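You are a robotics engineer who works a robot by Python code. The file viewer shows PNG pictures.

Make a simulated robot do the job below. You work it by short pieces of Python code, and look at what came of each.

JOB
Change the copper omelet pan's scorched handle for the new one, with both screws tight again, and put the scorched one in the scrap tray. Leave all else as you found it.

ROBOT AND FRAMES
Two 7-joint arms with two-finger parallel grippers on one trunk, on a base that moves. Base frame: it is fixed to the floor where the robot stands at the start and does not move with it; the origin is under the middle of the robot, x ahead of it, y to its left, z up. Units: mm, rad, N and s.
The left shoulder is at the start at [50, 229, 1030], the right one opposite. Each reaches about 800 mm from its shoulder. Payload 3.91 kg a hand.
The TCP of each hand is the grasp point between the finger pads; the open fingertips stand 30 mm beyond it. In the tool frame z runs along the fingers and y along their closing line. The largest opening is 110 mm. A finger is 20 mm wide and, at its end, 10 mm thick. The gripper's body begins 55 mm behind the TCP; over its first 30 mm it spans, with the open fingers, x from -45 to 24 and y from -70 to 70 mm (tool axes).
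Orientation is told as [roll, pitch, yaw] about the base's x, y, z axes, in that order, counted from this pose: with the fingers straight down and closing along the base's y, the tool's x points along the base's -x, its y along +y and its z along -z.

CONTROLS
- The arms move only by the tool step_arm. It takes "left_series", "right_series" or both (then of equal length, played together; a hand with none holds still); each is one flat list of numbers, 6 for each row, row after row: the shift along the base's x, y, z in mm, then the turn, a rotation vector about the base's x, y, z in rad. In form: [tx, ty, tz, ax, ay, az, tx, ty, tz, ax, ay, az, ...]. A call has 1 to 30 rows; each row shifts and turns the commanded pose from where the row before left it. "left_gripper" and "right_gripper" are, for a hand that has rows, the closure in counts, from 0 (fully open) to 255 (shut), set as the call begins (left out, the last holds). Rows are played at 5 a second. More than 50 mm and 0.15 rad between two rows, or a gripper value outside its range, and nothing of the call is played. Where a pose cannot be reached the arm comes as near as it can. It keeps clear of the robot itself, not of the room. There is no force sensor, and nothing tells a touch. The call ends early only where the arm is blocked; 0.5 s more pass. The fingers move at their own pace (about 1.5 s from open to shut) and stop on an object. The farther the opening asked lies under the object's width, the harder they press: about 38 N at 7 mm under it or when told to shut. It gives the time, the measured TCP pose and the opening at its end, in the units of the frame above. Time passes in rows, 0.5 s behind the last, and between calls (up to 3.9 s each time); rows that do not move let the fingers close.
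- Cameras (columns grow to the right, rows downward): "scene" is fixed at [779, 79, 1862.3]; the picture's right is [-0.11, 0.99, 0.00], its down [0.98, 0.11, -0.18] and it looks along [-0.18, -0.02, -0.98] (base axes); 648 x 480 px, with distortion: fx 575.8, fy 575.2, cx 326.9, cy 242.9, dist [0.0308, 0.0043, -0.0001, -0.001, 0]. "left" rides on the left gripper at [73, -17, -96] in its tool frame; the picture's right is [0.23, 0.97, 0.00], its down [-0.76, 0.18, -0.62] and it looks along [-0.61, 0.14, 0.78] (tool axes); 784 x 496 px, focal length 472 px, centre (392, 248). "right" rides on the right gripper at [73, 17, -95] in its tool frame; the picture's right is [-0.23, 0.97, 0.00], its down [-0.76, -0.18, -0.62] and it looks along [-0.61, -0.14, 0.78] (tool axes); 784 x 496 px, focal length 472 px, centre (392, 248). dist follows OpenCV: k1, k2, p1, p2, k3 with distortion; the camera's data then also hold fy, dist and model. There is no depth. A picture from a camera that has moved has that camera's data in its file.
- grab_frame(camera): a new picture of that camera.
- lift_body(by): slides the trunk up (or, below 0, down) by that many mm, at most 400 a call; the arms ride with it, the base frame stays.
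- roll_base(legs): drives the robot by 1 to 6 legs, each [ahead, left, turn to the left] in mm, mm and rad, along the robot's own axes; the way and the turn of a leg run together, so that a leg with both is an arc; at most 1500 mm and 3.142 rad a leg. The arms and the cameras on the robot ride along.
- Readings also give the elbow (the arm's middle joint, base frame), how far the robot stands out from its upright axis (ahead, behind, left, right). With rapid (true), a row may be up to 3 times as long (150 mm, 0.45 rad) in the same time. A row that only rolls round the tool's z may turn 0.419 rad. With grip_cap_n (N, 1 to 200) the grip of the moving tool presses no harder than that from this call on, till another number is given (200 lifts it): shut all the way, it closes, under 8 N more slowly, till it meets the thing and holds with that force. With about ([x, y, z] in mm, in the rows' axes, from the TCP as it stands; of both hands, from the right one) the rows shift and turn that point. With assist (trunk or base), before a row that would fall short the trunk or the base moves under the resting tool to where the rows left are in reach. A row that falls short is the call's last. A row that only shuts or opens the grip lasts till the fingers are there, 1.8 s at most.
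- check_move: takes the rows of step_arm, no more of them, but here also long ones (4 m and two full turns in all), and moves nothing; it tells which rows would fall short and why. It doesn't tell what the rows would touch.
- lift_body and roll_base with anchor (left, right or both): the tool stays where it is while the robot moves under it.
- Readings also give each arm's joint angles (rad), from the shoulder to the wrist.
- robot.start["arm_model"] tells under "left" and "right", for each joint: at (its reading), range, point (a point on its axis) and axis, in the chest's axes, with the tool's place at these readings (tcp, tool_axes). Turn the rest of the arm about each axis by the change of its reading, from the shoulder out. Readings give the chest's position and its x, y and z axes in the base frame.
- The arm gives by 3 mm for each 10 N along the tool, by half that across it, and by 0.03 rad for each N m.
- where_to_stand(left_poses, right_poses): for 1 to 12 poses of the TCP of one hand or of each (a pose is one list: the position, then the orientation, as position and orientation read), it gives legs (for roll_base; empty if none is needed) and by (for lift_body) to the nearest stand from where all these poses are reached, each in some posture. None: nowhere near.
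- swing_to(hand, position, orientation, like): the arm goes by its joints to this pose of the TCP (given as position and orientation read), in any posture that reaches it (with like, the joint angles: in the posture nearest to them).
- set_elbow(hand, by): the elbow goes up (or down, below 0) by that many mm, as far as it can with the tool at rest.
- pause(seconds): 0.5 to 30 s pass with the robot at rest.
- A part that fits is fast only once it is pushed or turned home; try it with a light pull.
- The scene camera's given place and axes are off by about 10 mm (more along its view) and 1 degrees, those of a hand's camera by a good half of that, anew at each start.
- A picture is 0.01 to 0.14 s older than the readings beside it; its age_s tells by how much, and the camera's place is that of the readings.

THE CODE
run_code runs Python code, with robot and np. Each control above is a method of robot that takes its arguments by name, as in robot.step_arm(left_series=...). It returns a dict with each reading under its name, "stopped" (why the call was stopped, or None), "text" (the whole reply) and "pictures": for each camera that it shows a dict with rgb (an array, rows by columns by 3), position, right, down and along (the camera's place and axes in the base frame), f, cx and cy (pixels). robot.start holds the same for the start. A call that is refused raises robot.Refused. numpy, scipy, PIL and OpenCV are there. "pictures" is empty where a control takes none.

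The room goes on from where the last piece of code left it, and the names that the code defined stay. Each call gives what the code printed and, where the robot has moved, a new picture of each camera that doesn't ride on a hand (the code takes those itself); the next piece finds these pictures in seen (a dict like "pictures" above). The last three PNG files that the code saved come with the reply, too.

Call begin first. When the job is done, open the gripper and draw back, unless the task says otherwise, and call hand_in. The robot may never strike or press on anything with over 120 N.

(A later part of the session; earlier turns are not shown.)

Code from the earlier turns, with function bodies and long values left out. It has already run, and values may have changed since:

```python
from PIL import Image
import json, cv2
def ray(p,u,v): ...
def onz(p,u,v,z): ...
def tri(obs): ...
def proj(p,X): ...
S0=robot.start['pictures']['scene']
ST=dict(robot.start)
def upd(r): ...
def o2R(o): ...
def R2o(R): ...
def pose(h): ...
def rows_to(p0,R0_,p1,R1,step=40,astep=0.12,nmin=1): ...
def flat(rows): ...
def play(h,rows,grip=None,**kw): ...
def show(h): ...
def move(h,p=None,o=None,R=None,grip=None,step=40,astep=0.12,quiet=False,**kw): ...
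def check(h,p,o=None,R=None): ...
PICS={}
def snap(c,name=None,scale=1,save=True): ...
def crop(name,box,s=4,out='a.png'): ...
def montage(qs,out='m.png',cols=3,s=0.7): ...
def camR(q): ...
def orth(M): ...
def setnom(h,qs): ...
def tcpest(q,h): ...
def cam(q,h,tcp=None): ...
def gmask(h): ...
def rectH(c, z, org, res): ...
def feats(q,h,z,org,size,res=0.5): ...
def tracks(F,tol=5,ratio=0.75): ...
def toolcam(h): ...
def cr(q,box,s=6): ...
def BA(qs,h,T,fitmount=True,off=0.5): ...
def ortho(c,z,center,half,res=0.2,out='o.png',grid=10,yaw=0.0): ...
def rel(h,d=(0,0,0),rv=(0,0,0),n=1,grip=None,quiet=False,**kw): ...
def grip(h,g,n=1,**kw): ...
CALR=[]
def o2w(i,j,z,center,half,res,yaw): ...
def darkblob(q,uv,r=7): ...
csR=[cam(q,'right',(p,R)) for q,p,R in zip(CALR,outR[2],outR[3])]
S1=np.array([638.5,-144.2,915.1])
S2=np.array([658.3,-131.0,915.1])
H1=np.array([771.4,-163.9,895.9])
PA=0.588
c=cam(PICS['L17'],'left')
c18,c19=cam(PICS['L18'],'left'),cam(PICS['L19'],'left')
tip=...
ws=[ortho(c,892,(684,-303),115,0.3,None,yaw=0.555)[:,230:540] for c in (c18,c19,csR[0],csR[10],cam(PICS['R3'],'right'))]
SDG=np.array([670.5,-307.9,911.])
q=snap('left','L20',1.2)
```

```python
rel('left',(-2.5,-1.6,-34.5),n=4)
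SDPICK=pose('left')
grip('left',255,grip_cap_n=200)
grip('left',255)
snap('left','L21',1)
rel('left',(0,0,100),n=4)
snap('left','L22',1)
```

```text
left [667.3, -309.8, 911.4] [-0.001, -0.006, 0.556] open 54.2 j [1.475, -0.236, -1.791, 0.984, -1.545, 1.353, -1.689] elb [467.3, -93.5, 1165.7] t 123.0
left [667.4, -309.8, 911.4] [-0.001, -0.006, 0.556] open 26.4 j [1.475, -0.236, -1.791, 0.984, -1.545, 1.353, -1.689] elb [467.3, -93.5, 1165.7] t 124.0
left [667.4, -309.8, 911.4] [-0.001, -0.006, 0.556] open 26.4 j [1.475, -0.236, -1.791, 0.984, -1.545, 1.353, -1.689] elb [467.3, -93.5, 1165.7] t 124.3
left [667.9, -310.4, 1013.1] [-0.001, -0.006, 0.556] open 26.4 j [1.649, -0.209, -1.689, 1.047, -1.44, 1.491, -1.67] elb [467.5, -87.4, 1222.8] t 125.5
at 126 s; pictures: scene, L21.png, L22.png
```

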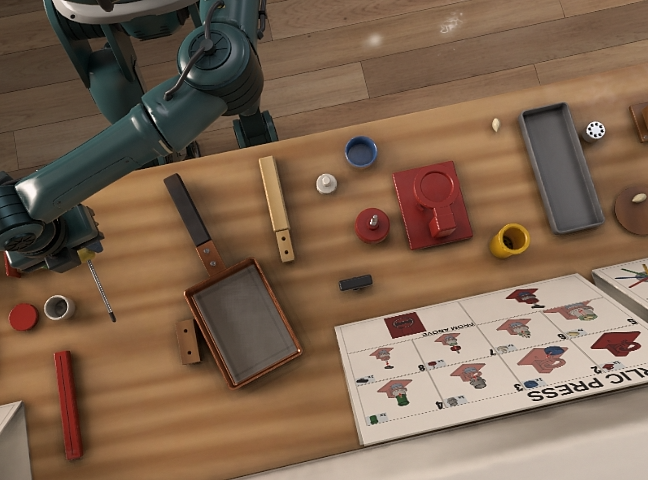

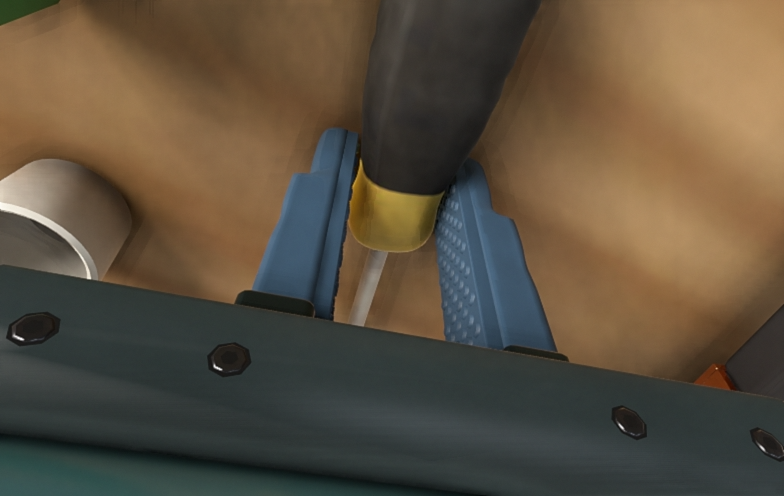

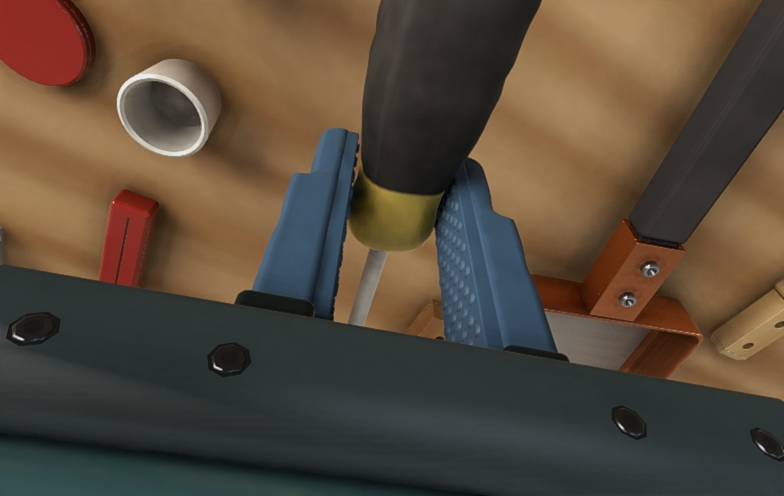

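```python
PHI=-0.6
def Rhor(phi): 
    z=np.array([np.cos(phi),np.sin(phi),0]);x=np.array([0,0,1.]);return np.column_stack([x,np.cross(z,x),z])
move('left',[640,-250,1080],[0,0,1.5])
move('left',[640,-250,1080],[0,0,PHI+np.pi])
check('left',[640,-270,1060],R=Rhor(PHI))
```

```text
left [639.3, -250.0, 1078.7] [0.001, 0.004, 1.498] open 26.4 j [1.792, 0.023, -1.648, 1.316, -1.335, 1.557, -0.689] elb [448.0, -17.3, 1269.2] t 127.6
left [640.5, -250.0, 1080.0] [0.002, -0.003, 2.537] open 26.4 j [1.836, 0.016, -1.707, 1.309, -1.279, 1.518, 0.33] elb [445.5, -18.0, 1282.5] t 129.9
every row is in reach
at 130 s; pictures: scene
```

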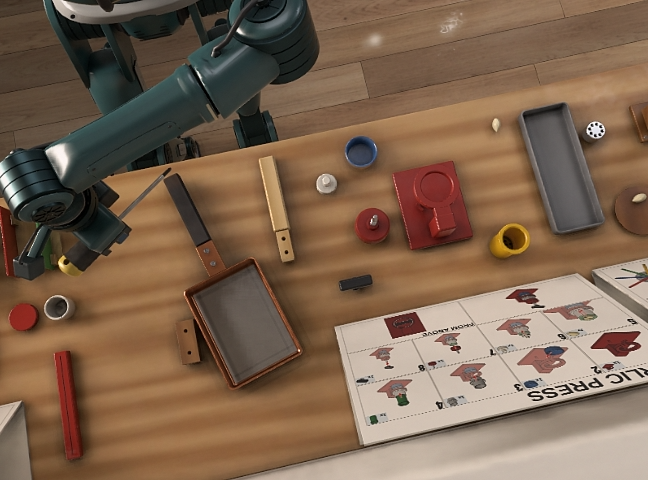

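```python
move('left',[640,-270,1060],R=Rhor(PHI))
move('right',[640,-400,1220],[0,0,0.7])
snap('right','R20',1.2)
snap('left','L23',1)
```

```text
left [641.2, -268.8, 1060.8] [-0.384, 1.567, 2.159] open 26.6 j [0.48, 0.302, -0.883, 2.019, -2.868, 0.494, 0.312] elb [278.5, 16.4, 941.1] t 133.3
right [638.4, -398.2, 1218.2] [0.0, -0.002, 0.701] open 109.9 j [2.405, 0.778, -1.977, 1.791, -0.972, 1.662, -2.594] elb [524.7, -674.1, 1371.9] t 135.2
at 135 s; pictures: scene, R20.png, L23.png
```

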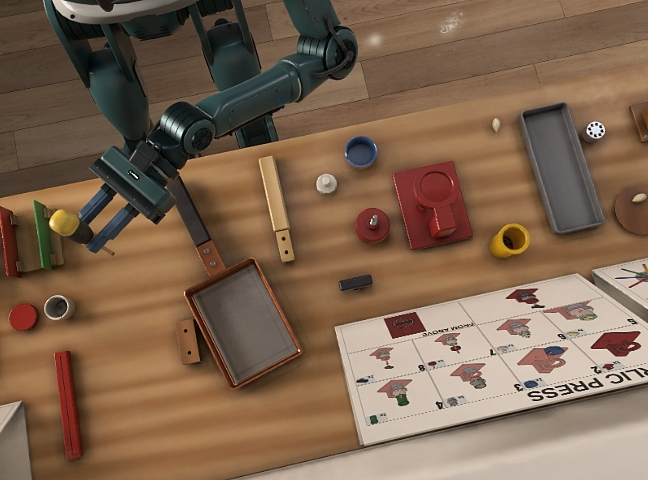

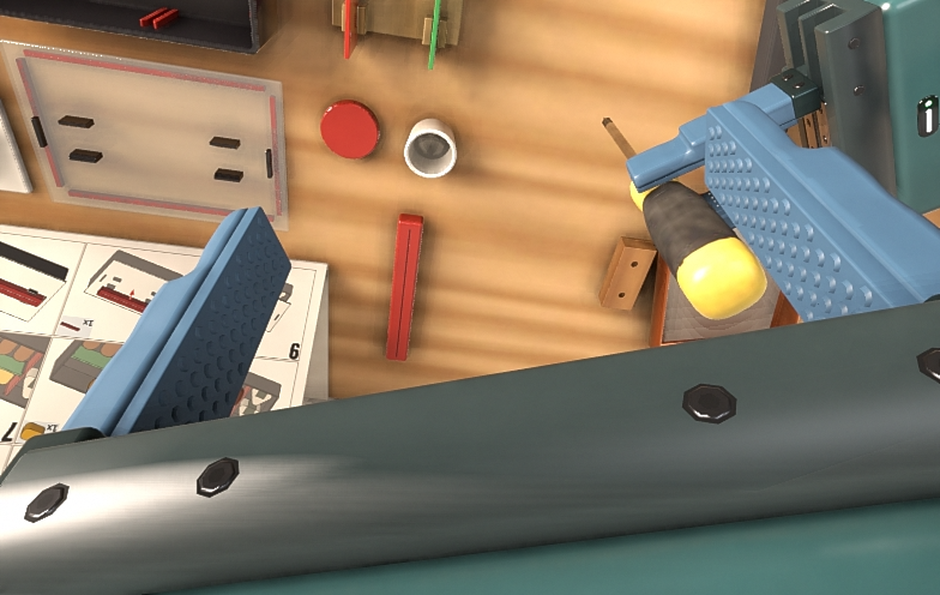

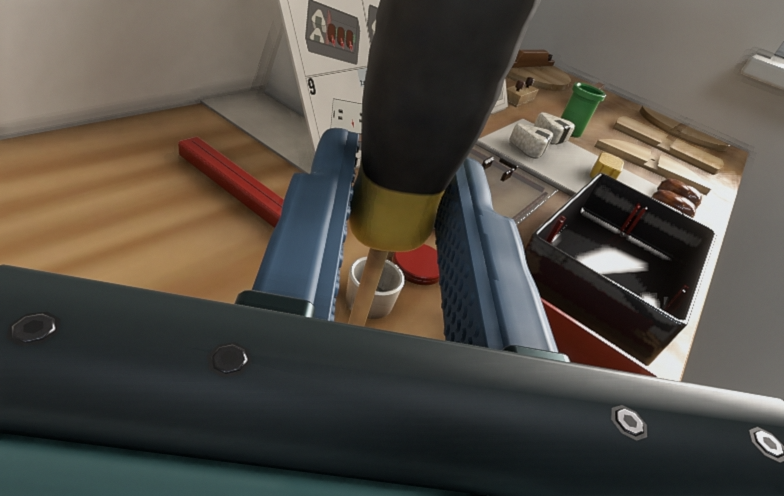

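```python
r=upd(robot.set_elbow(hand='left',by=100)); show('left')
V=[]
for p,o in (([600,-350,1210],[0,0,0.7]),([630,-290,1215],[0,0,0.2]),([660,-230,1215],[0,0,-1.5]),([690,-240,1215],[0,0,-2.4])):
    move('right',p,o); V.append(snap('right','V%d'%len(V),save=False))
montage(V,cols=2,s=1)
```

```text
left [641.4, -269.9, 1060.4] [-0.172, 1.567, 2.371] open 26.6 j [0.482, 0.304, -0.885, 2.018, -2.868, 0.492, 0.316] elb [276.9, 15.7, 941.4] t 135.7
right [600.3, -351.9, 1211.0] [-0.001, -0.001, 0.701] open 109.9 j [2.396, 0.661, -1.92, 1.84, -0.916, 1.602, -2.44] elb [534.1, -646.1, 1378.8] t 136.5
right [630.9, -289.1, 1214.4] [-0.004, 0.001, 0.194] open 109.9 j [2.386, 0.422, -2.012, 1.578, -0.843, 1.546, -2.03] elb [537.0, -573.6, 1400.6] t 137.9
right [659.1, -229.9, 1214.3] [0.006, -0.001, -1.498] open 109.9 j [2.403, 0.164, -2.194, 1.299, -0.674, 1.478, -0.494] elb [524.9, -496.5, 1415.9] t 141.2
right [690.8, -239.5, 1217.1] [0.0, 0.003, -2.401] open 109.9 j [2.356, 0.173, -2.208, 1.19, -0.696, 1.525, 0.326] elb [532.4, -495.3, 1405.8] t 143.3
at 143 s; pictures: scene, m.png
```

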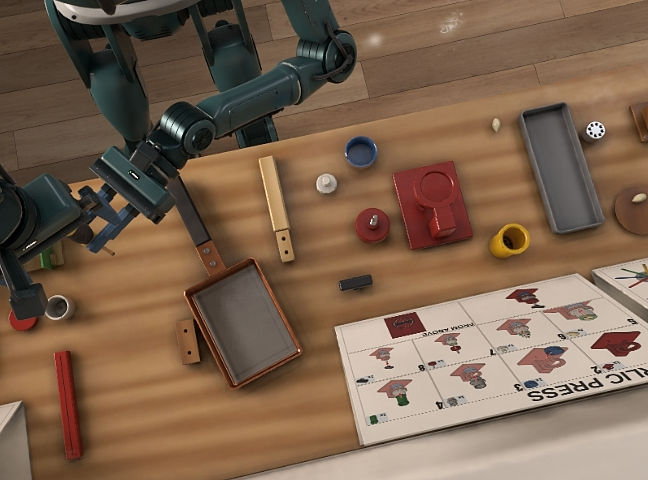

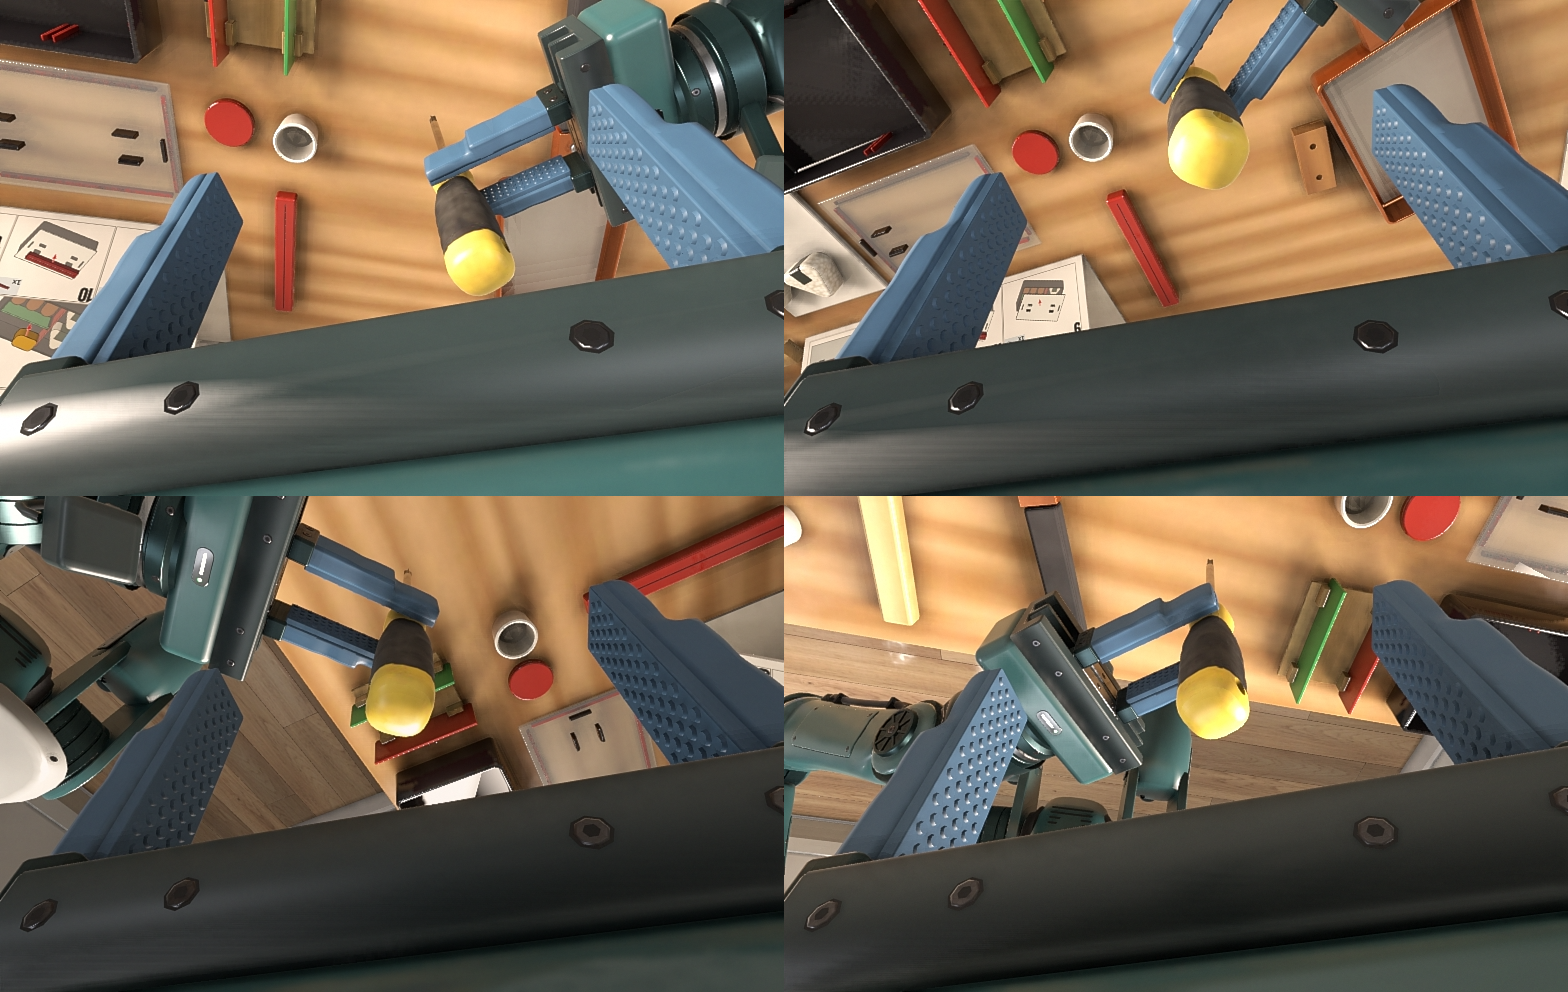

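```python
cv_=[cam(q,'right') for q in V]; c20=cam(PICS['R20'],'right')
capP=tri([(cv_[0],479,262),(cv_[1],424,149),(cv_[2],401,204),(cv_[3],429,207),(c20,722/1.2,279/1.2)])
tipP=tri([(cv_[0],433,117),(cv_[2],407,75),(cv_[3],426,65),(c20,605/1.2,119/1.2)])
print(capP,tipP); ax=capP[0]-tipP[0]; print(np.linalg.norm(ax),ax/np.linalg.norm(ax))
pL,RL=pose('left'); print(RL.T@(capP[0]-pL),RL.T@(tipP[0]-pL))
ws=[ortho(c,capP[0][2],capP[0],30,0.15,None,yaw=PHI) for c in cv_]
Image.fromarray(np.hstack(ws)).save('o.png')
```

```text
(array([ 653.448, -278.597, 1131.562]), [0.8, 0.4, 0.7, 1.0, 0.3]) (array([ 663.019, -284.105,  940.506]), [0.1, 0.4, 0.4, 0.5])
191.37460533144852 [-0.05   0.029  0.998]
[71.231  0.405 14.434] [-119.771   -0.31    26.351]
at 143 s; pictures: o.png
```

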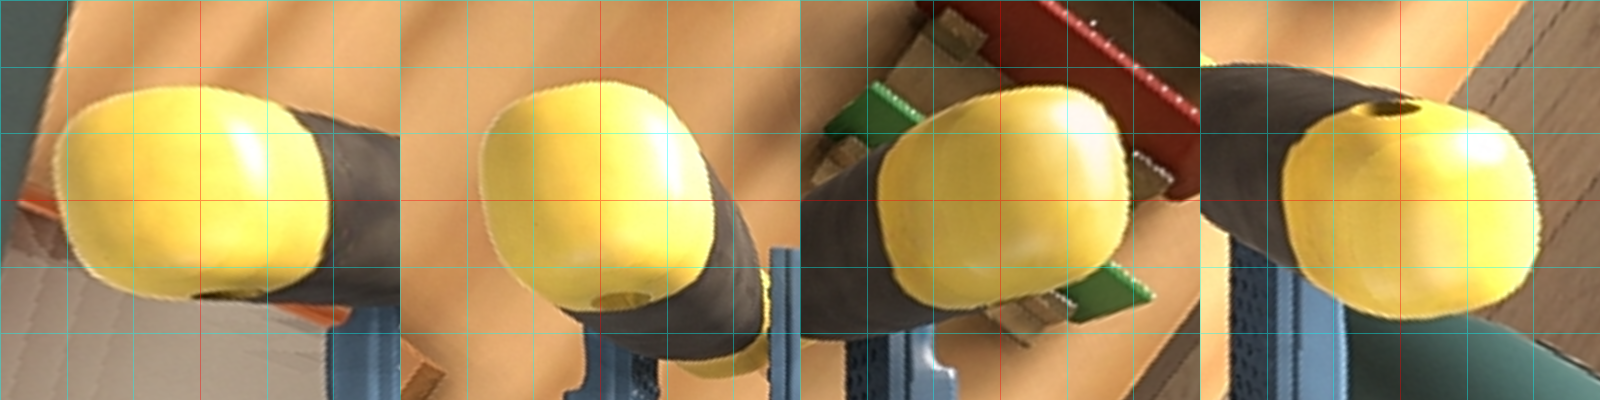

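```python
axu=ax/np.linalg.norm(ax)
def Rdown(zdir,yaw):
    z=np.array(zdir,float);z/=np.linalg.norm(z);y=np.array([-np.sin(yaw),np.cos(yaw),0]);y-=z*(y@z);y/=np.linalg.norm(y);return np.column_stack([np.cross(y,z),y,z])
RH=Rdown(-axu,PHI)
move('right',capP[0]+axu*80,R=RH,grip=100)
move('right',capP[0]+axu*30,R=RH,step=20)
q=snap('right','R21',1.2); c=cam(q,'right'); p,R=c['tcp']; print(R.T@(capP[0]-p),R.T@(tipP[0]-p), proj(c,capP[0])*1.2)
```

```text
right [649.3, -278.6, 1210.0] [0.007, -0.059, -0.596] open 67.2 j [2.276, 0.405, -1.897, 1.52, -0.991, 1.613, -1.203] elb [555.2, -559.0, 1377.7] t 146.8
right [651.7, -276.2, 1160.8] [0.003, -0.055, -0.598] open 67.2 j [2.215, 0.415, -1.948, 1.595, -1.04, 1.51, -1.169] elb [566.7, -561.5, 1365.8] t 147.8
[-1.283 -0.698 29.792] [ -1.832  -0.426 221.166] [479.171 200.575]
at 148 s; pictures: scene, R21.png
```

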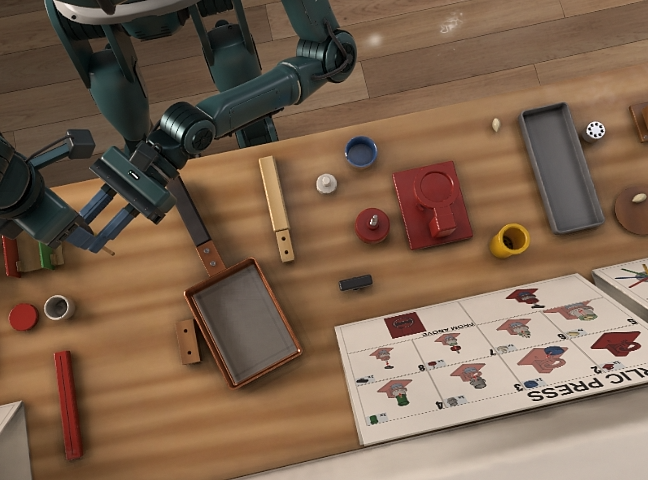

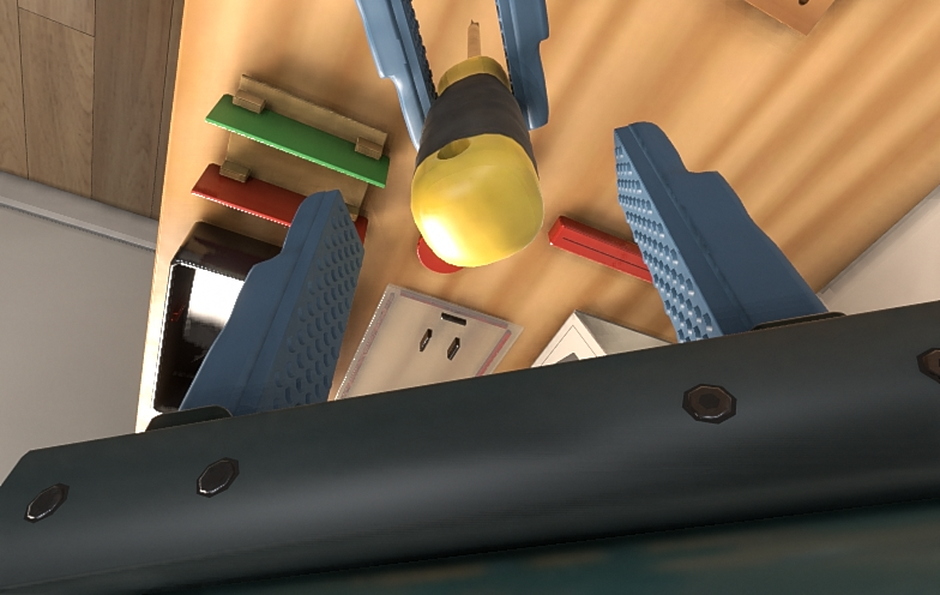

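```python
d=R@np.array([-1.3,-0.7,50.])
rel('right',d,n=4)
q=snap('right','R22',1); c=cam(q,'right'); p,R=c['tcp']; print(R.T@(capP[0]-p),R.T@(tipP[0]-p))
grip('right',255,grip_cap_n=200); grip('right',255)
HANDOVER=dict(left=pose('left'),right=pose('right'),jl=ST['left_joint angles'],jr=ST['right_joint angles'])
snap('right','R23',1)
grip('left',110)
rel('left',-60*np.array([np.cos(PHI),np.sin(PHI),0]),n=3)
snap('right','R24',1.2);snap('left','L24',1.2)
```

```text
right [654.9, -277.8, 1110.7] [0.001, -0.055, -0.598] open 67.2 j [2.15, 0.428, -2.007, 1.662, -1.107, 1.4, -1.138] elb [578.9, -559.1, 1347.1] t 149.1
[  0.245  -1.098 -20.986] [ -0.465  -0.554 170.386]
right [655.0, -278.0, 1110.5] [0.001, -0.055, -0.598] open 32.9 j [2.15, 0.429, -2.007, 1.662, -1.107, 1.4, -1.14] elb [578.9, -559.1, 1347.1] t 150.0
right [655.0, -278.1, 1110.6] [0.001, -0.055, -0.598] open 32.9 j [2.15, 0.429, -2.007, 1.662, -1.107, 1.4, -1.14] elb [578.9, -559.1, 1347.1] t 150.3
left [641.5, -269.9, 1060.4] [-0.056, 1.568, 2.488] open 62.3 j [0.489, 0.297, -0.876, 2.028, -2.854, 0.513, 0.305] elb [277.4, 21.0, 937.5] t 151.3
left [591.1, -234.1, 1060.2] [-0.156, 1.566, 2.387] open 62.3 j [0.297, 0.386, -0.73, 2.222, -2.705, 0.555, 0.117] elb [220.0, 24.2, 920.8] t 152.5
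at 152 s; pictures: scene, R23.png, R24.png, L24.png
```

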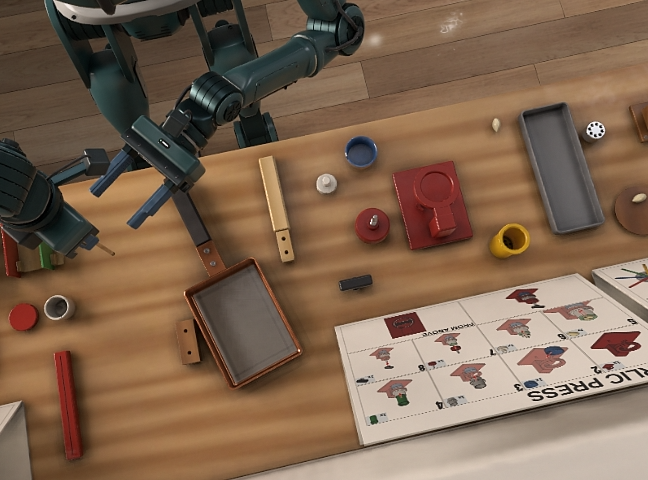

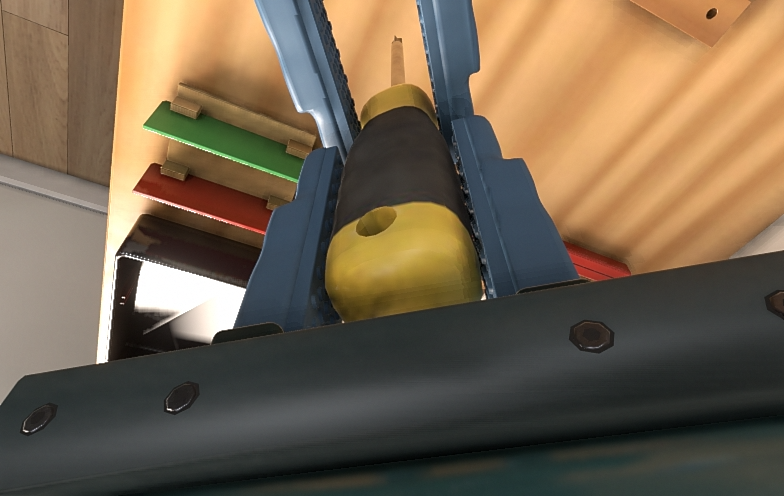

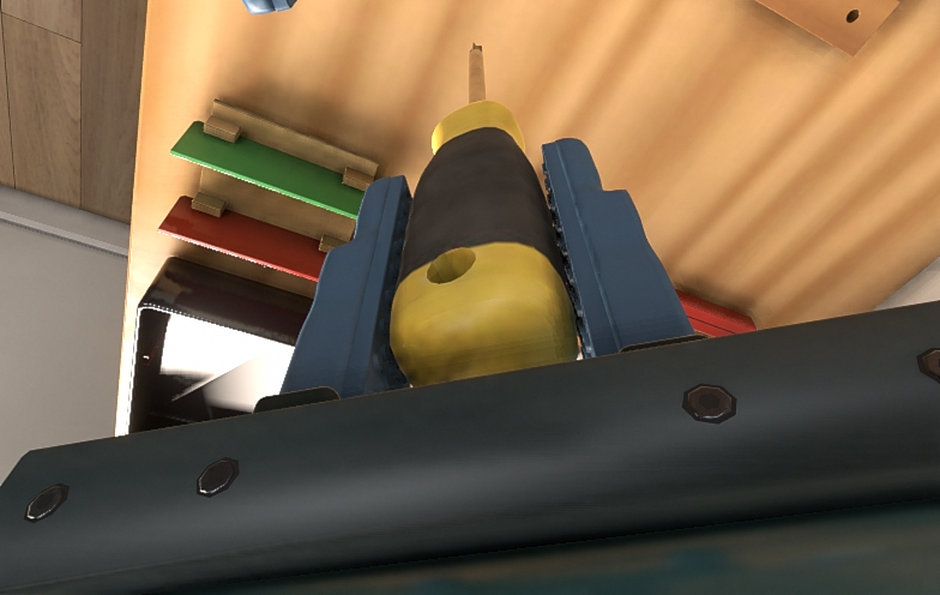

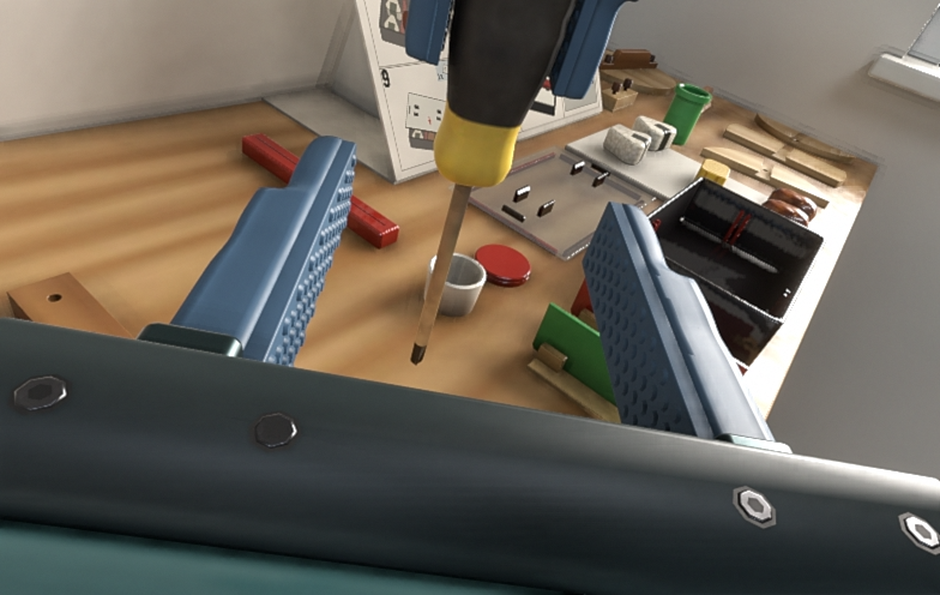

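```python
grip('left',0)
move('right',[640,-267,1195],[0,0,-0.6])
W=[]
for yaw in (-0.6,-1.385,-2.17,-3.74):
    move('right',[640,-267,1195],[0,0,yaw],astep=0.3 if False else 0.14)
    W.append((snap('left','w',save=False),snap('right','w2',save=False)))
TIPT=np.array([-0.5,0,170.4])
ims=[]
for ql,qr in W:
    p,R=tcpest(qr,'right'); uv=proj(cam(ql,'left'),p+R@TIPT); print(uv)
    u,v=np.round(uv).astype(int); ims.append(cr(ql,(u-20,v-50,u+20,v+15),9))
Image.fromarray(np.hstack(ims)).save('a.png')
crop(W[0][1],(367,15,427,75),12,'b.png'); print(proj(toolcam('right'),TIPT))
```

```text
left [591.1, -234.2, 1060.2] [-0.119, 1.566, 2.423] open 110.2 j [0.297, 0.386, -0.73, 2.222, -2.707, 0.555, 0.117] elb [220.0, 24.2, 920.8] t 153.4
right [640.6, -266.5, 1194.0] [0.001, -0.005, -0.598] open 32.8 j [2.253, 0.394, -1.908, 1.532, -0.953, 1.569, -1.187] elb [563.1, -557.4, 1376.5] t 154.5
right [640.3, -268.7, 1196.3] [0.001, 0.007, -0.609] open 32.8 j [2.251, 0.403, -1.904, 1.532, -0.946, 1.569, -1.182] elb [559.5, -559.1, 1375.0] t 155.1
right [639.9, -266.9, 1195.4] [-0.001, -0.001, -1.379] open 32.8 j [2.339, 0.361, -2.032, 1.532, -0.857, 1.497, -0.459] elb [547.5, -550.5, 1395.5] t 156.8
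right [640.0, -266.7, 1194.1] [-0.003, -0.001, -2.176] open 32.8 j [2.428, 0.311, -2.168, 1.532, -0.742, 1.421, 0.264] elb [530.6, -542.6, 1415.5] t 158.4
right [638.7, -267.3, 1195.0] [0.003, -0.001, 2.546] open 32.8 j [2.461, 0.291, -2.217, 1.534, -0.702, 1.398, 1.799] elb [518.8, -543.2, 1422.5] t 161.3
[376.782 211.872]
[375.767 215.332]
[374.053 217.829]
[376.733 216.362]
[395.763  39.016]
at 161 s; pictures: scene, a.png, b.png
```

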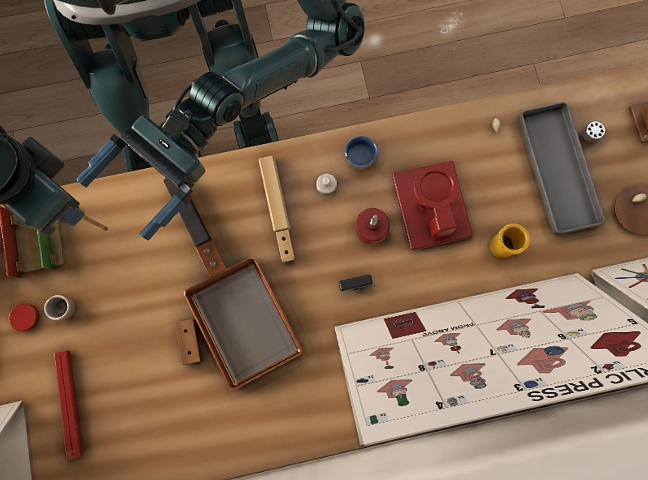

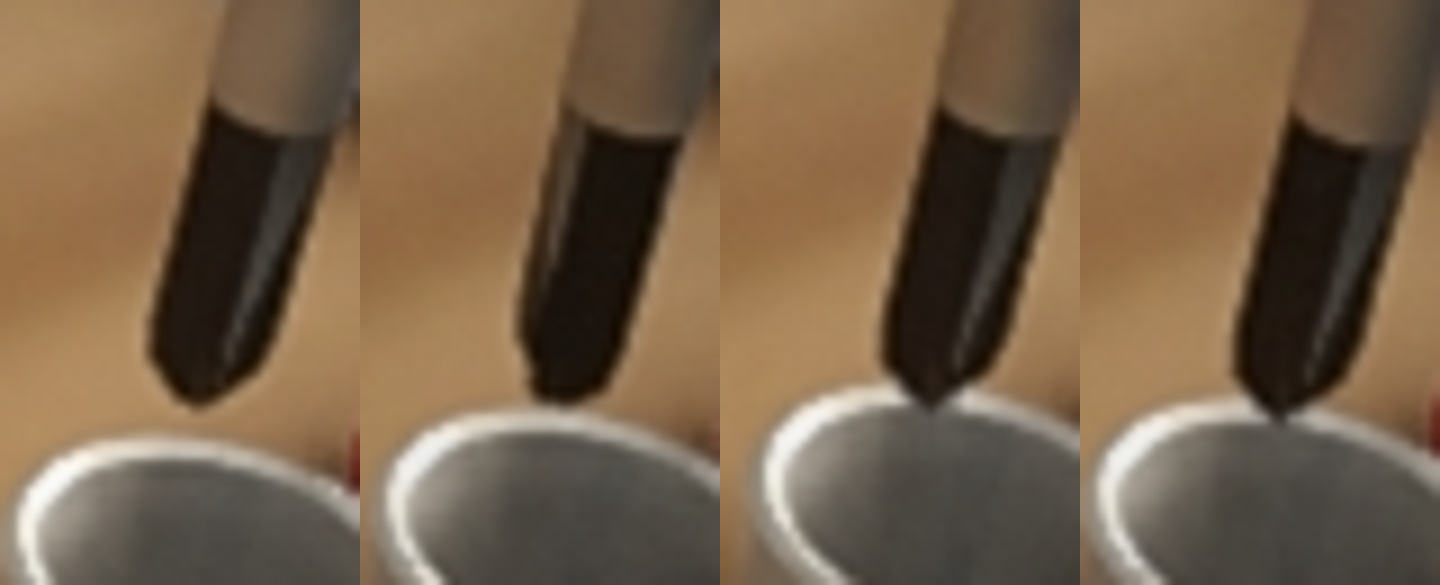

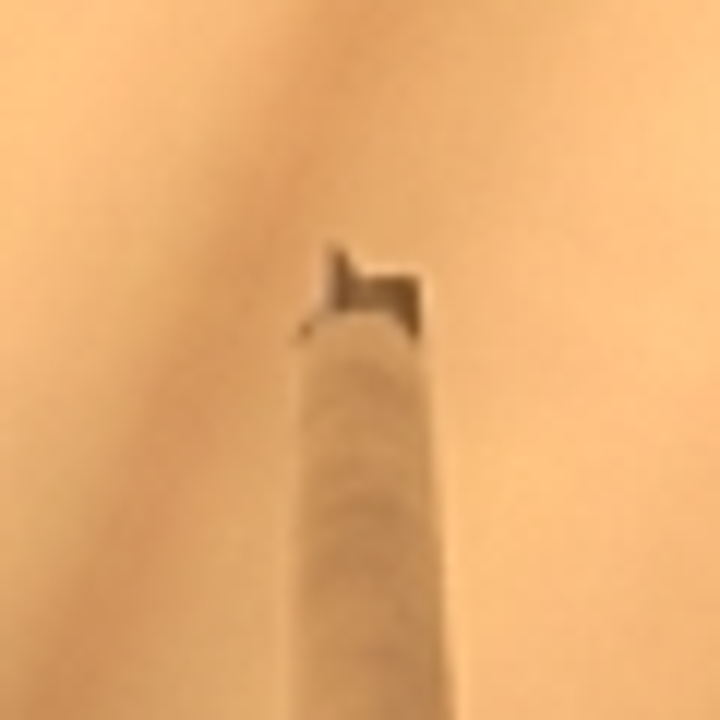

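```python
tc=toolcam('right'); o,d=ray(tc,397,45.4); print('shaft end',o+d*(155.5-o[2])/d[2])
c15,c16,c17=[cam(PICS[k],'left') for k in('L15','L16','L17')]
print('plunger',tri([(c15,62,113),(c16,190,24),(c17,877/1.5,180/1.5)]))
print('redscrew',tri([(c17,918/1.5,478/1.5),(S0,937/2.5,543/2.5)]))
print('blue',tri([(c17,1113/1.5,128/1.5),(S0,903/2.5,378/2.5),(c16,42,68)]))
print('T',tri([(c17,700/1.5,482/1.5),(S0,888/2.5,707/2.5)]))
def Rtilt(phi,tilt):
    z=np.array([np.cos(phi)*np.cos(tilt),np.sin(phi)*np.cos(tilt),-np.sin(tilt)]);x=np.array([np.cos(phi)*np.sin(tilt),np.sin(phi)*np.sin(tilt),np.cos(tilt)]);return np.column_stack([x,np.cross(z,x),z])
check('left',[574,-86,1000],R=Rtilt(-0.6,0.5))
```

```text
shaft end [  0.09    0.611 155.5  ]
plunger (array([497.361,  40.534, 912.786]), [0.6, 0.5, 0.2])
redscrew (array([565.825, 131.514, 955.415]), [1.2, 1.2])
blue (array([435.493,  99.364, 899.947]), [0.8, 1.3, 1.4])
T (array([667.703, 113.333, 892.567]), [1.2, 1.2])
every row is in reach
at 161 s; pictures: scene
```

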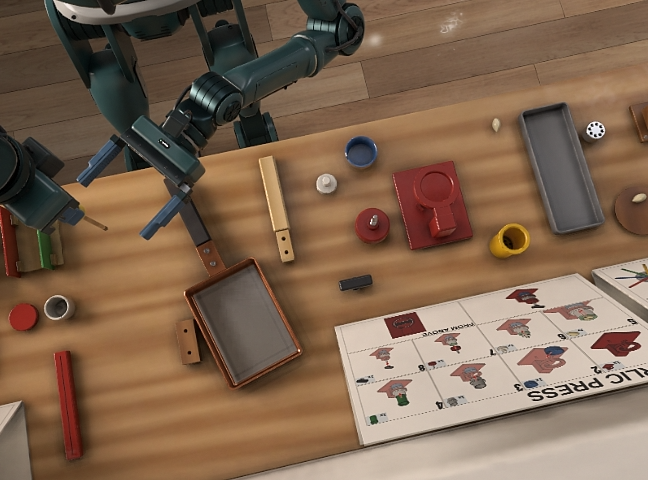

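```python
TIPT=np.array([0.0,0.5,168.5])
move('left',[600,-170,1060],R=Rtilt(-0.6,0.7))
move('left',[574,-86,1020],R=Rtilt(-0.6,0.6))
snap('left','L25',1.2)
```

```text
left [600.2, -171.0, 1059.8] [0.012, 0.873, 2.553] open 110.2 j [0.77, 0.473, -0.71, 2.168, -2.255, 1.389, 0.234] elb [311.8, 88.5, 1001.7] t 162.8
left [574.3, -85.4, 1021.6] [-0.016, 0.972, 2.526] open 110.2 j [0.485, 0.778, -0.52, 2.208, -2.079, 1.068, -0.031] elb [205.7, 136.8, 1003.6] t 163.9
at 164 s; pictures: scene, L25.png
```

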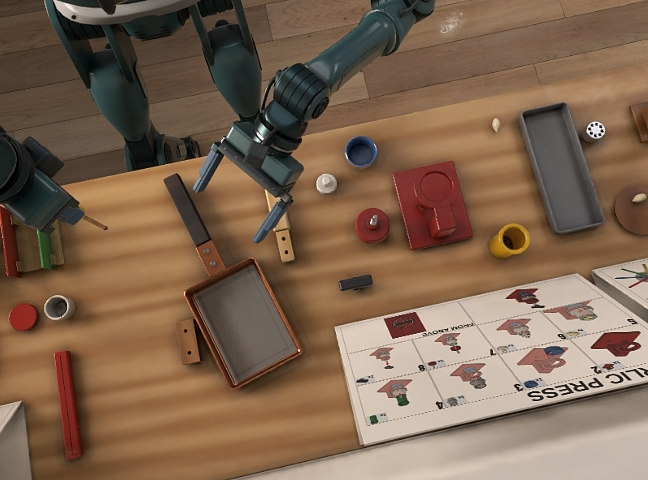

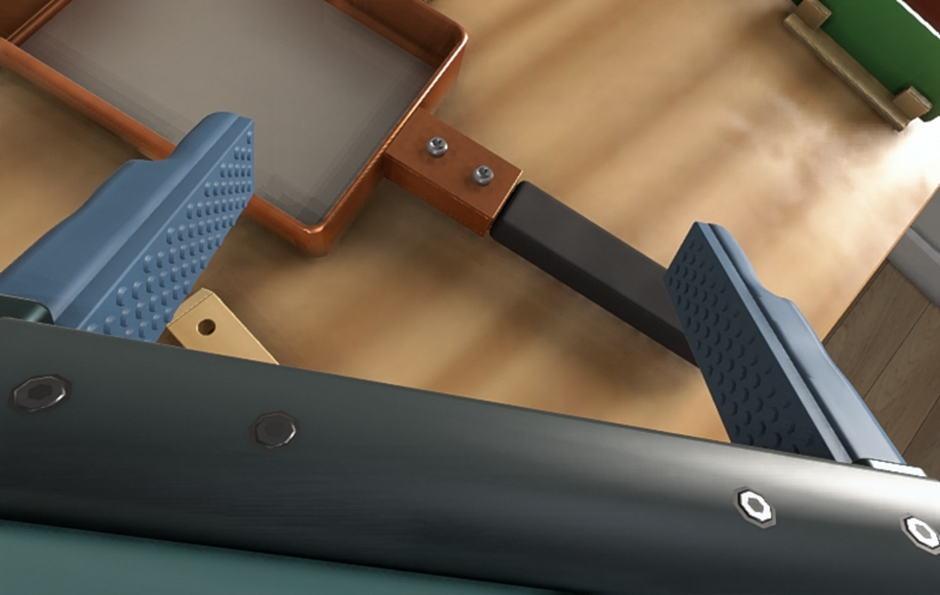

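```python
move('left',[592,-99,948],R=Rtilt(-0.6,0.52),step=25)
q=snap('left','L26',1.2); c=cam(q,'left'); print(proj(c,S1),proj(c,S2))
ws=[ortho(c_,915,(S1+S2)/2,20,0.05,None,yaw=PA,grid=0)[:,200:600] for c_ in (c,csR[3],csR[6],csR[7])]
Image.fromarray(np.hstack(ws)).save('o.png')
```

```text
left [589.6, -101.7, 947.1] [0.0, 1.053, 2.545] open 110.2 j [0.328, 0.7, -0.588, 2.068, -2.182, 0.817, -0.18] elb [186.9, 108.5, 971.1] t 165.1
[423.45  116.509] [368.855  83.337]
at 165 s; pictures: scene, L26.png, o.png
```

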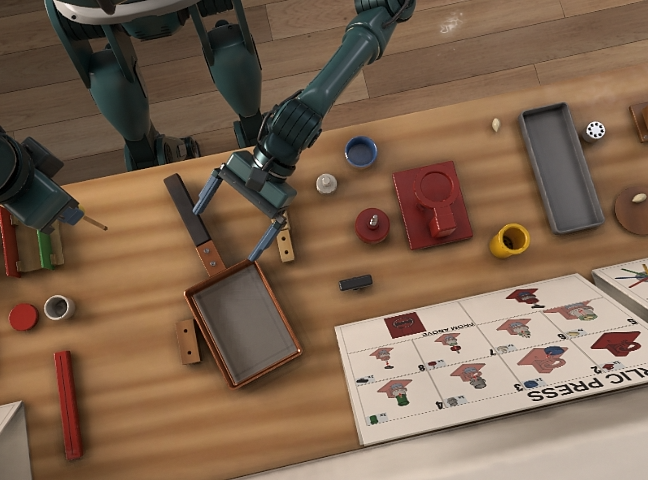

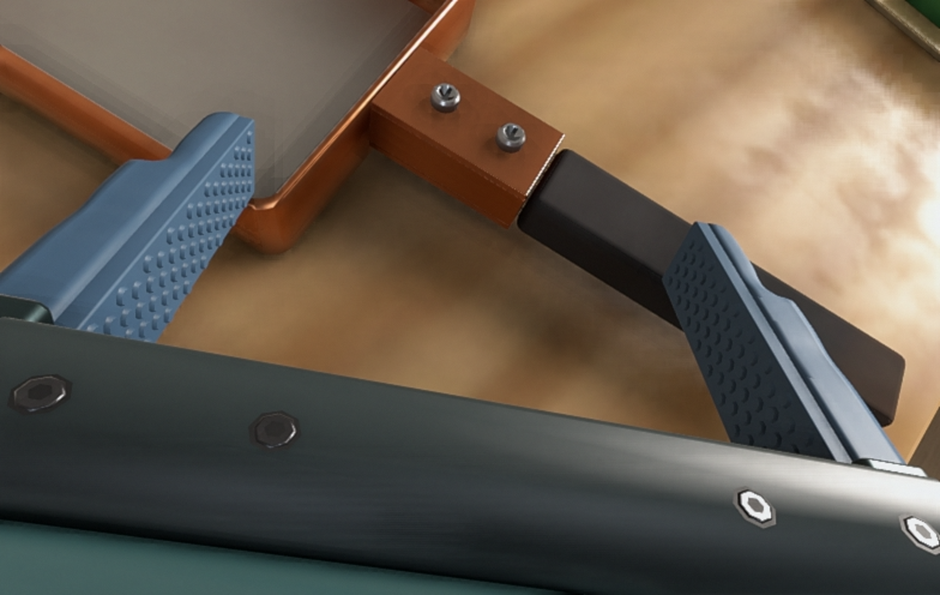

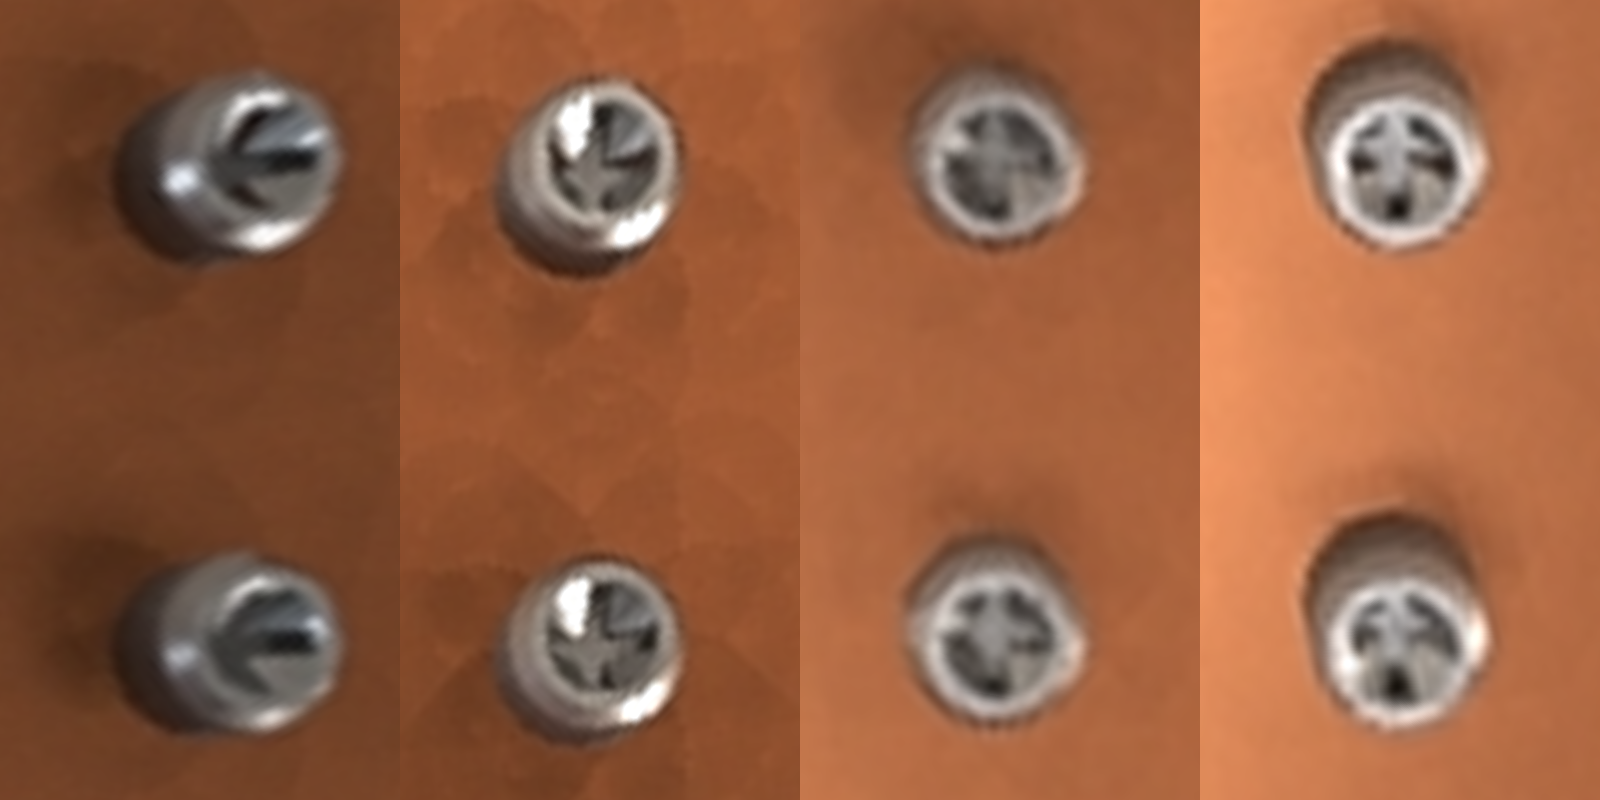

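```python
def Ryaw(y): return o2R([0,0,y])
def tippos(h='right'):
    p,R=pose(h); return p+R@TIPT
def movetip(T,yaw,**kw):
    R=Ryaw(yaw); return move('right',np.array(T)-R@TIPT,R=R,**kw)
def look(P,half=22,s=9,name='a.png',extra=None,pr=True):
    ql=snap('left','ql',save=False); qr=snap('right','qr',save=False)
    cl,cr_=cam(ql,'left'),cam(qr,'right')
    ims=[]
    for c,hh,ss in((cl,half*2,s*0.75),(cr_,half*1.5,s)):
        u,v=np.round(proj(c,P)).astype(int); hh=int(hh)
        im=np.array(Image.fromarray(c['rgb']).crop((u-hh,v-hh,u+hh,v+hh)).resize((600,600),Image.BICUBIC)); ims.append(im)
    im=np.hstack(ims)
    if name: Image.fromarray(im).save(name)
    p,R=cr_['tcp']
    if pr: print('tip est',p+R@TIPT,'tilt',R[:2,2],'yaw',R2o(R)[2],'j7',ST['right_joint angles'][6],'open',ST['right_opening'])
    return im
Y0=PA-1.5*np.pi
movetip([640,-200,1000],Y0)
movetip(S1+[0,0,45],Y0)
movetip(S1+[0,0,8],Y0,step=15)
look(S1);
```

```text
right [640.6, -199.7, 1167.9] [0.003, 0.002, 2.158] open 32.8 j [2.349, 0.093, -2.203, 1.349, -0.675, 1.368, 2.208] elb [529.2, -474.7, 1403.6] t 166.3
right [639.9, -143.6, 1128.2] [-0.004, 0.0, 2.16] open 32.8 j [2.229, -0.068, -2.201, 1.185, -0.688, 1.332, 2.229] elb [533.6, -422.2, 1376.6] t 167.1
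right [638.8, -143.5, 1093.0] [0.003, -0.004, 2.161] open 32.8 j [2.18, -0.07, -2.227, 1.229, -0.714, 1.257, 2.25] elb [540.0, -417.4, 1362.7] t 168.1
tip est [ 637.54  -143.167  924.121] tilt [-0.005  0.   ] yaw 2.162283413430398 j7 2.25 open 32.8
at 168 s; pictures: scene, a.png
```

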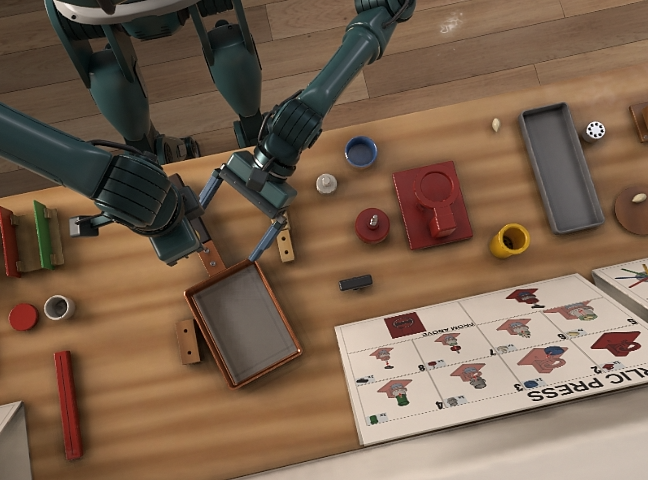

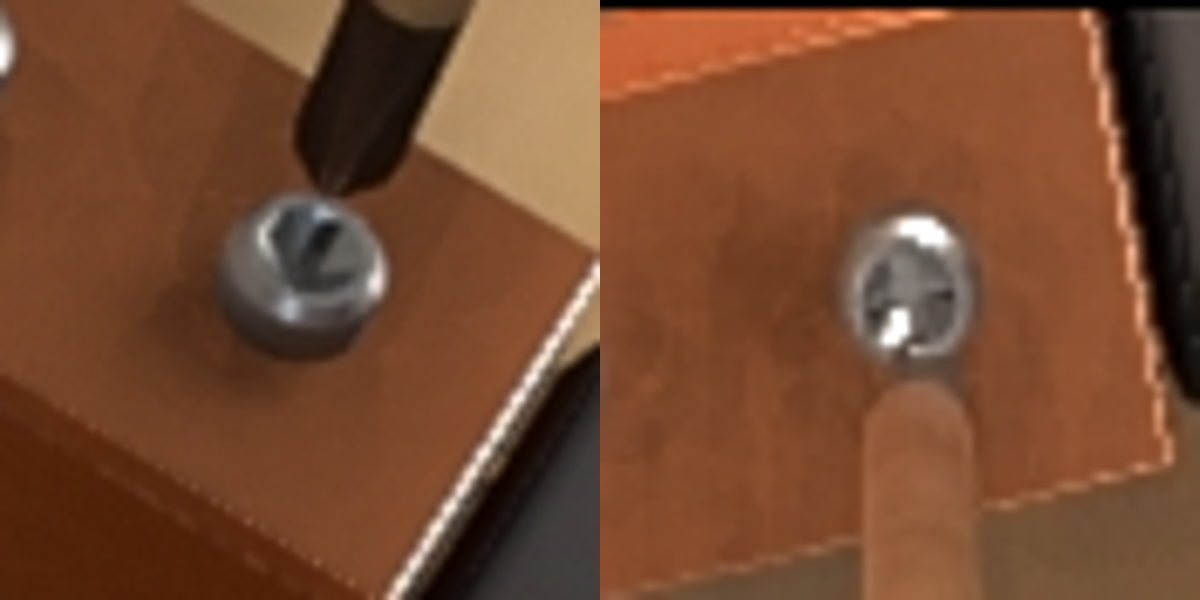

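```python
def offs(P,ltip,lhead,rhead,half=22,rtip=None):
    # picks in the look() picture; returns tip - head (3D)
    cl,cr_=cam(PICS['ql'],'left'),cam(PICS['qr'],'right')
    def px(c,pt,hh,x0):
        u,v=np.round(proj(c,P)).astype(int); hh=int(hh)
        return np.array([u-hh+(pt[0]-x0)*2*hh/600, v-hh+pt[1]*2*hh/600])
    def J(c): return np.column_stack([(proj(c,P+e*.5)-proj(c,P-e*.5)) for e in np.eye(3)])
    rt=proj(toolcam('right'),TIPT) if rtip is None else px(cr_,rtip,half*1.5,600)
    a,b,h=px(cl,ltip,half*2,0),px(cl,lhead,half*2,0),px(cr_,rhead,half*1.5,600)
    A=np.vstack([J(cl),J(cr_)]);y=np.r_[a-b,rt-h]
    x=np.linalg.lstsq(A,y,rcond=None)[0]; print('tip-head',x,'res px',A@x-y,'px',a,b,rt,h); return x
offs(S1,(335,195),(317,247),(908,296))
```

```text
tip-head [-1.091  1.68   6.935] res px [-0.202 -0.111  0.323 -0.094] px [433.133 102.6  ] [430.493 110.227] [396.51   38.782] [395.88  31.56]
at 168 s; pictures: none, as the robot has not moved
```

```python
rel('right',(1.1,-1.7,-5.4),n=2)
look(S1);
```

```text
right [639.2, -144.4, 1088.3] [0.003, -0.005, 2.163] open 32.8 j [2.173, -0.065, -2.232, 1.237, -0.719, 1.244, 2.25] elb [544.6, -417.3, 1361.0] t 168.9
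tip est [ 638.182 -144.569  919.742] tilt [-0.006  0.002] yaw 2.1620048914834564 j7 2.25 open 32.8
at 169 s; pictures: scene, a.png
```

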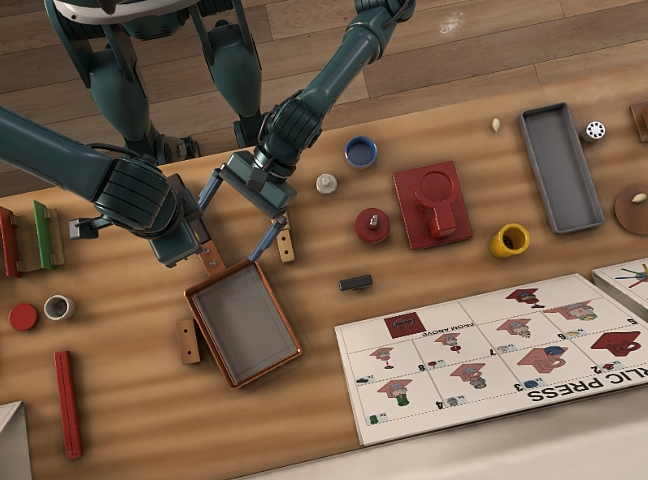

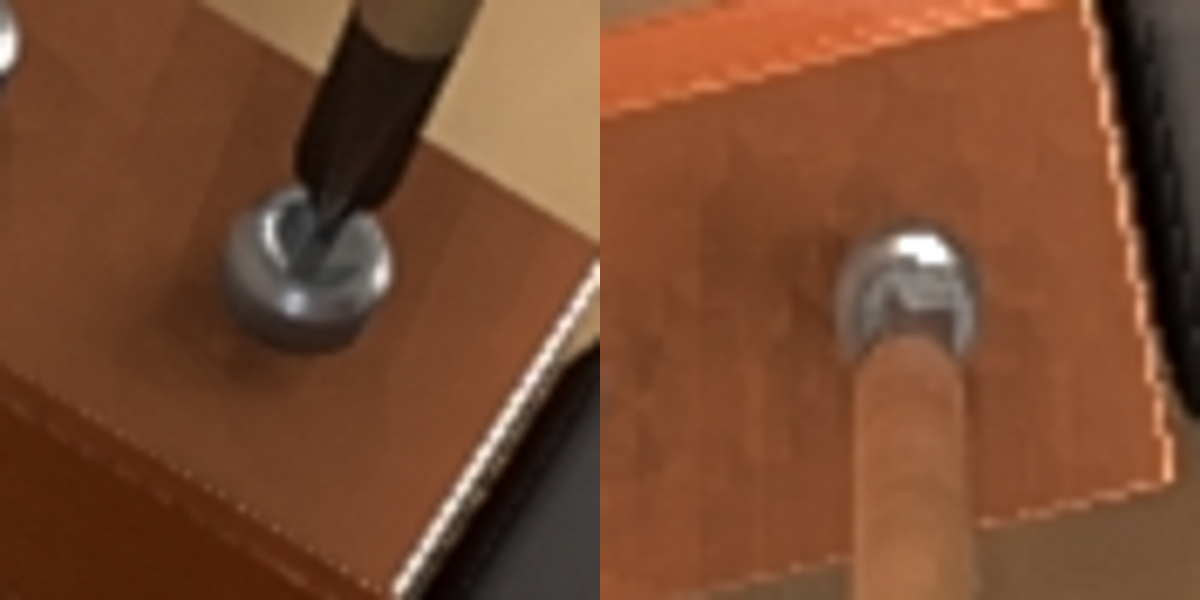

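```python
ims=[]
for i in range(4):
    rel('right',(0,0,-2),quiet=True); ims.append(look(S1,name=None))
def sheet(ims,cols=2,s=0.65,name='a.png'):
    ims=[cv2.resize(i,None,fx=s,fy=s,interpolation=cv2.INTER_AREA) for i in ims]
    while len(ims)%cols: ims.append(np.zeros_like(ims[0]))
    Image.fromarray(np.vstack([np.hstack(ims[i:i+cols]) for i in range(0,len(ims),cols)])).save(name)
sheet(ims)
```

```text
tip est [ 638.426 -145.203  917.089] tilt [-0.006  0.   ] yaw 2.161148228811919 j7 2.25 open 32.8
tip est [ 638.658 -144.278  915.73 ] tilt [-0.007  0.002] yaw 2.16262037415172 j7 2.251 open 32.8
tip est [ 638.388 -143.732  915.278] tilt [-0.007  0.004] yaw 2.160370832343634 j7 2.251 open 32.8
tip est [ 638.439 -144.011  915.162] tilt [-0.005  0.003] yaw 2.159524485825995 j7 2.253 open 32.8
at 171 s; pictures: scene, a.png
```

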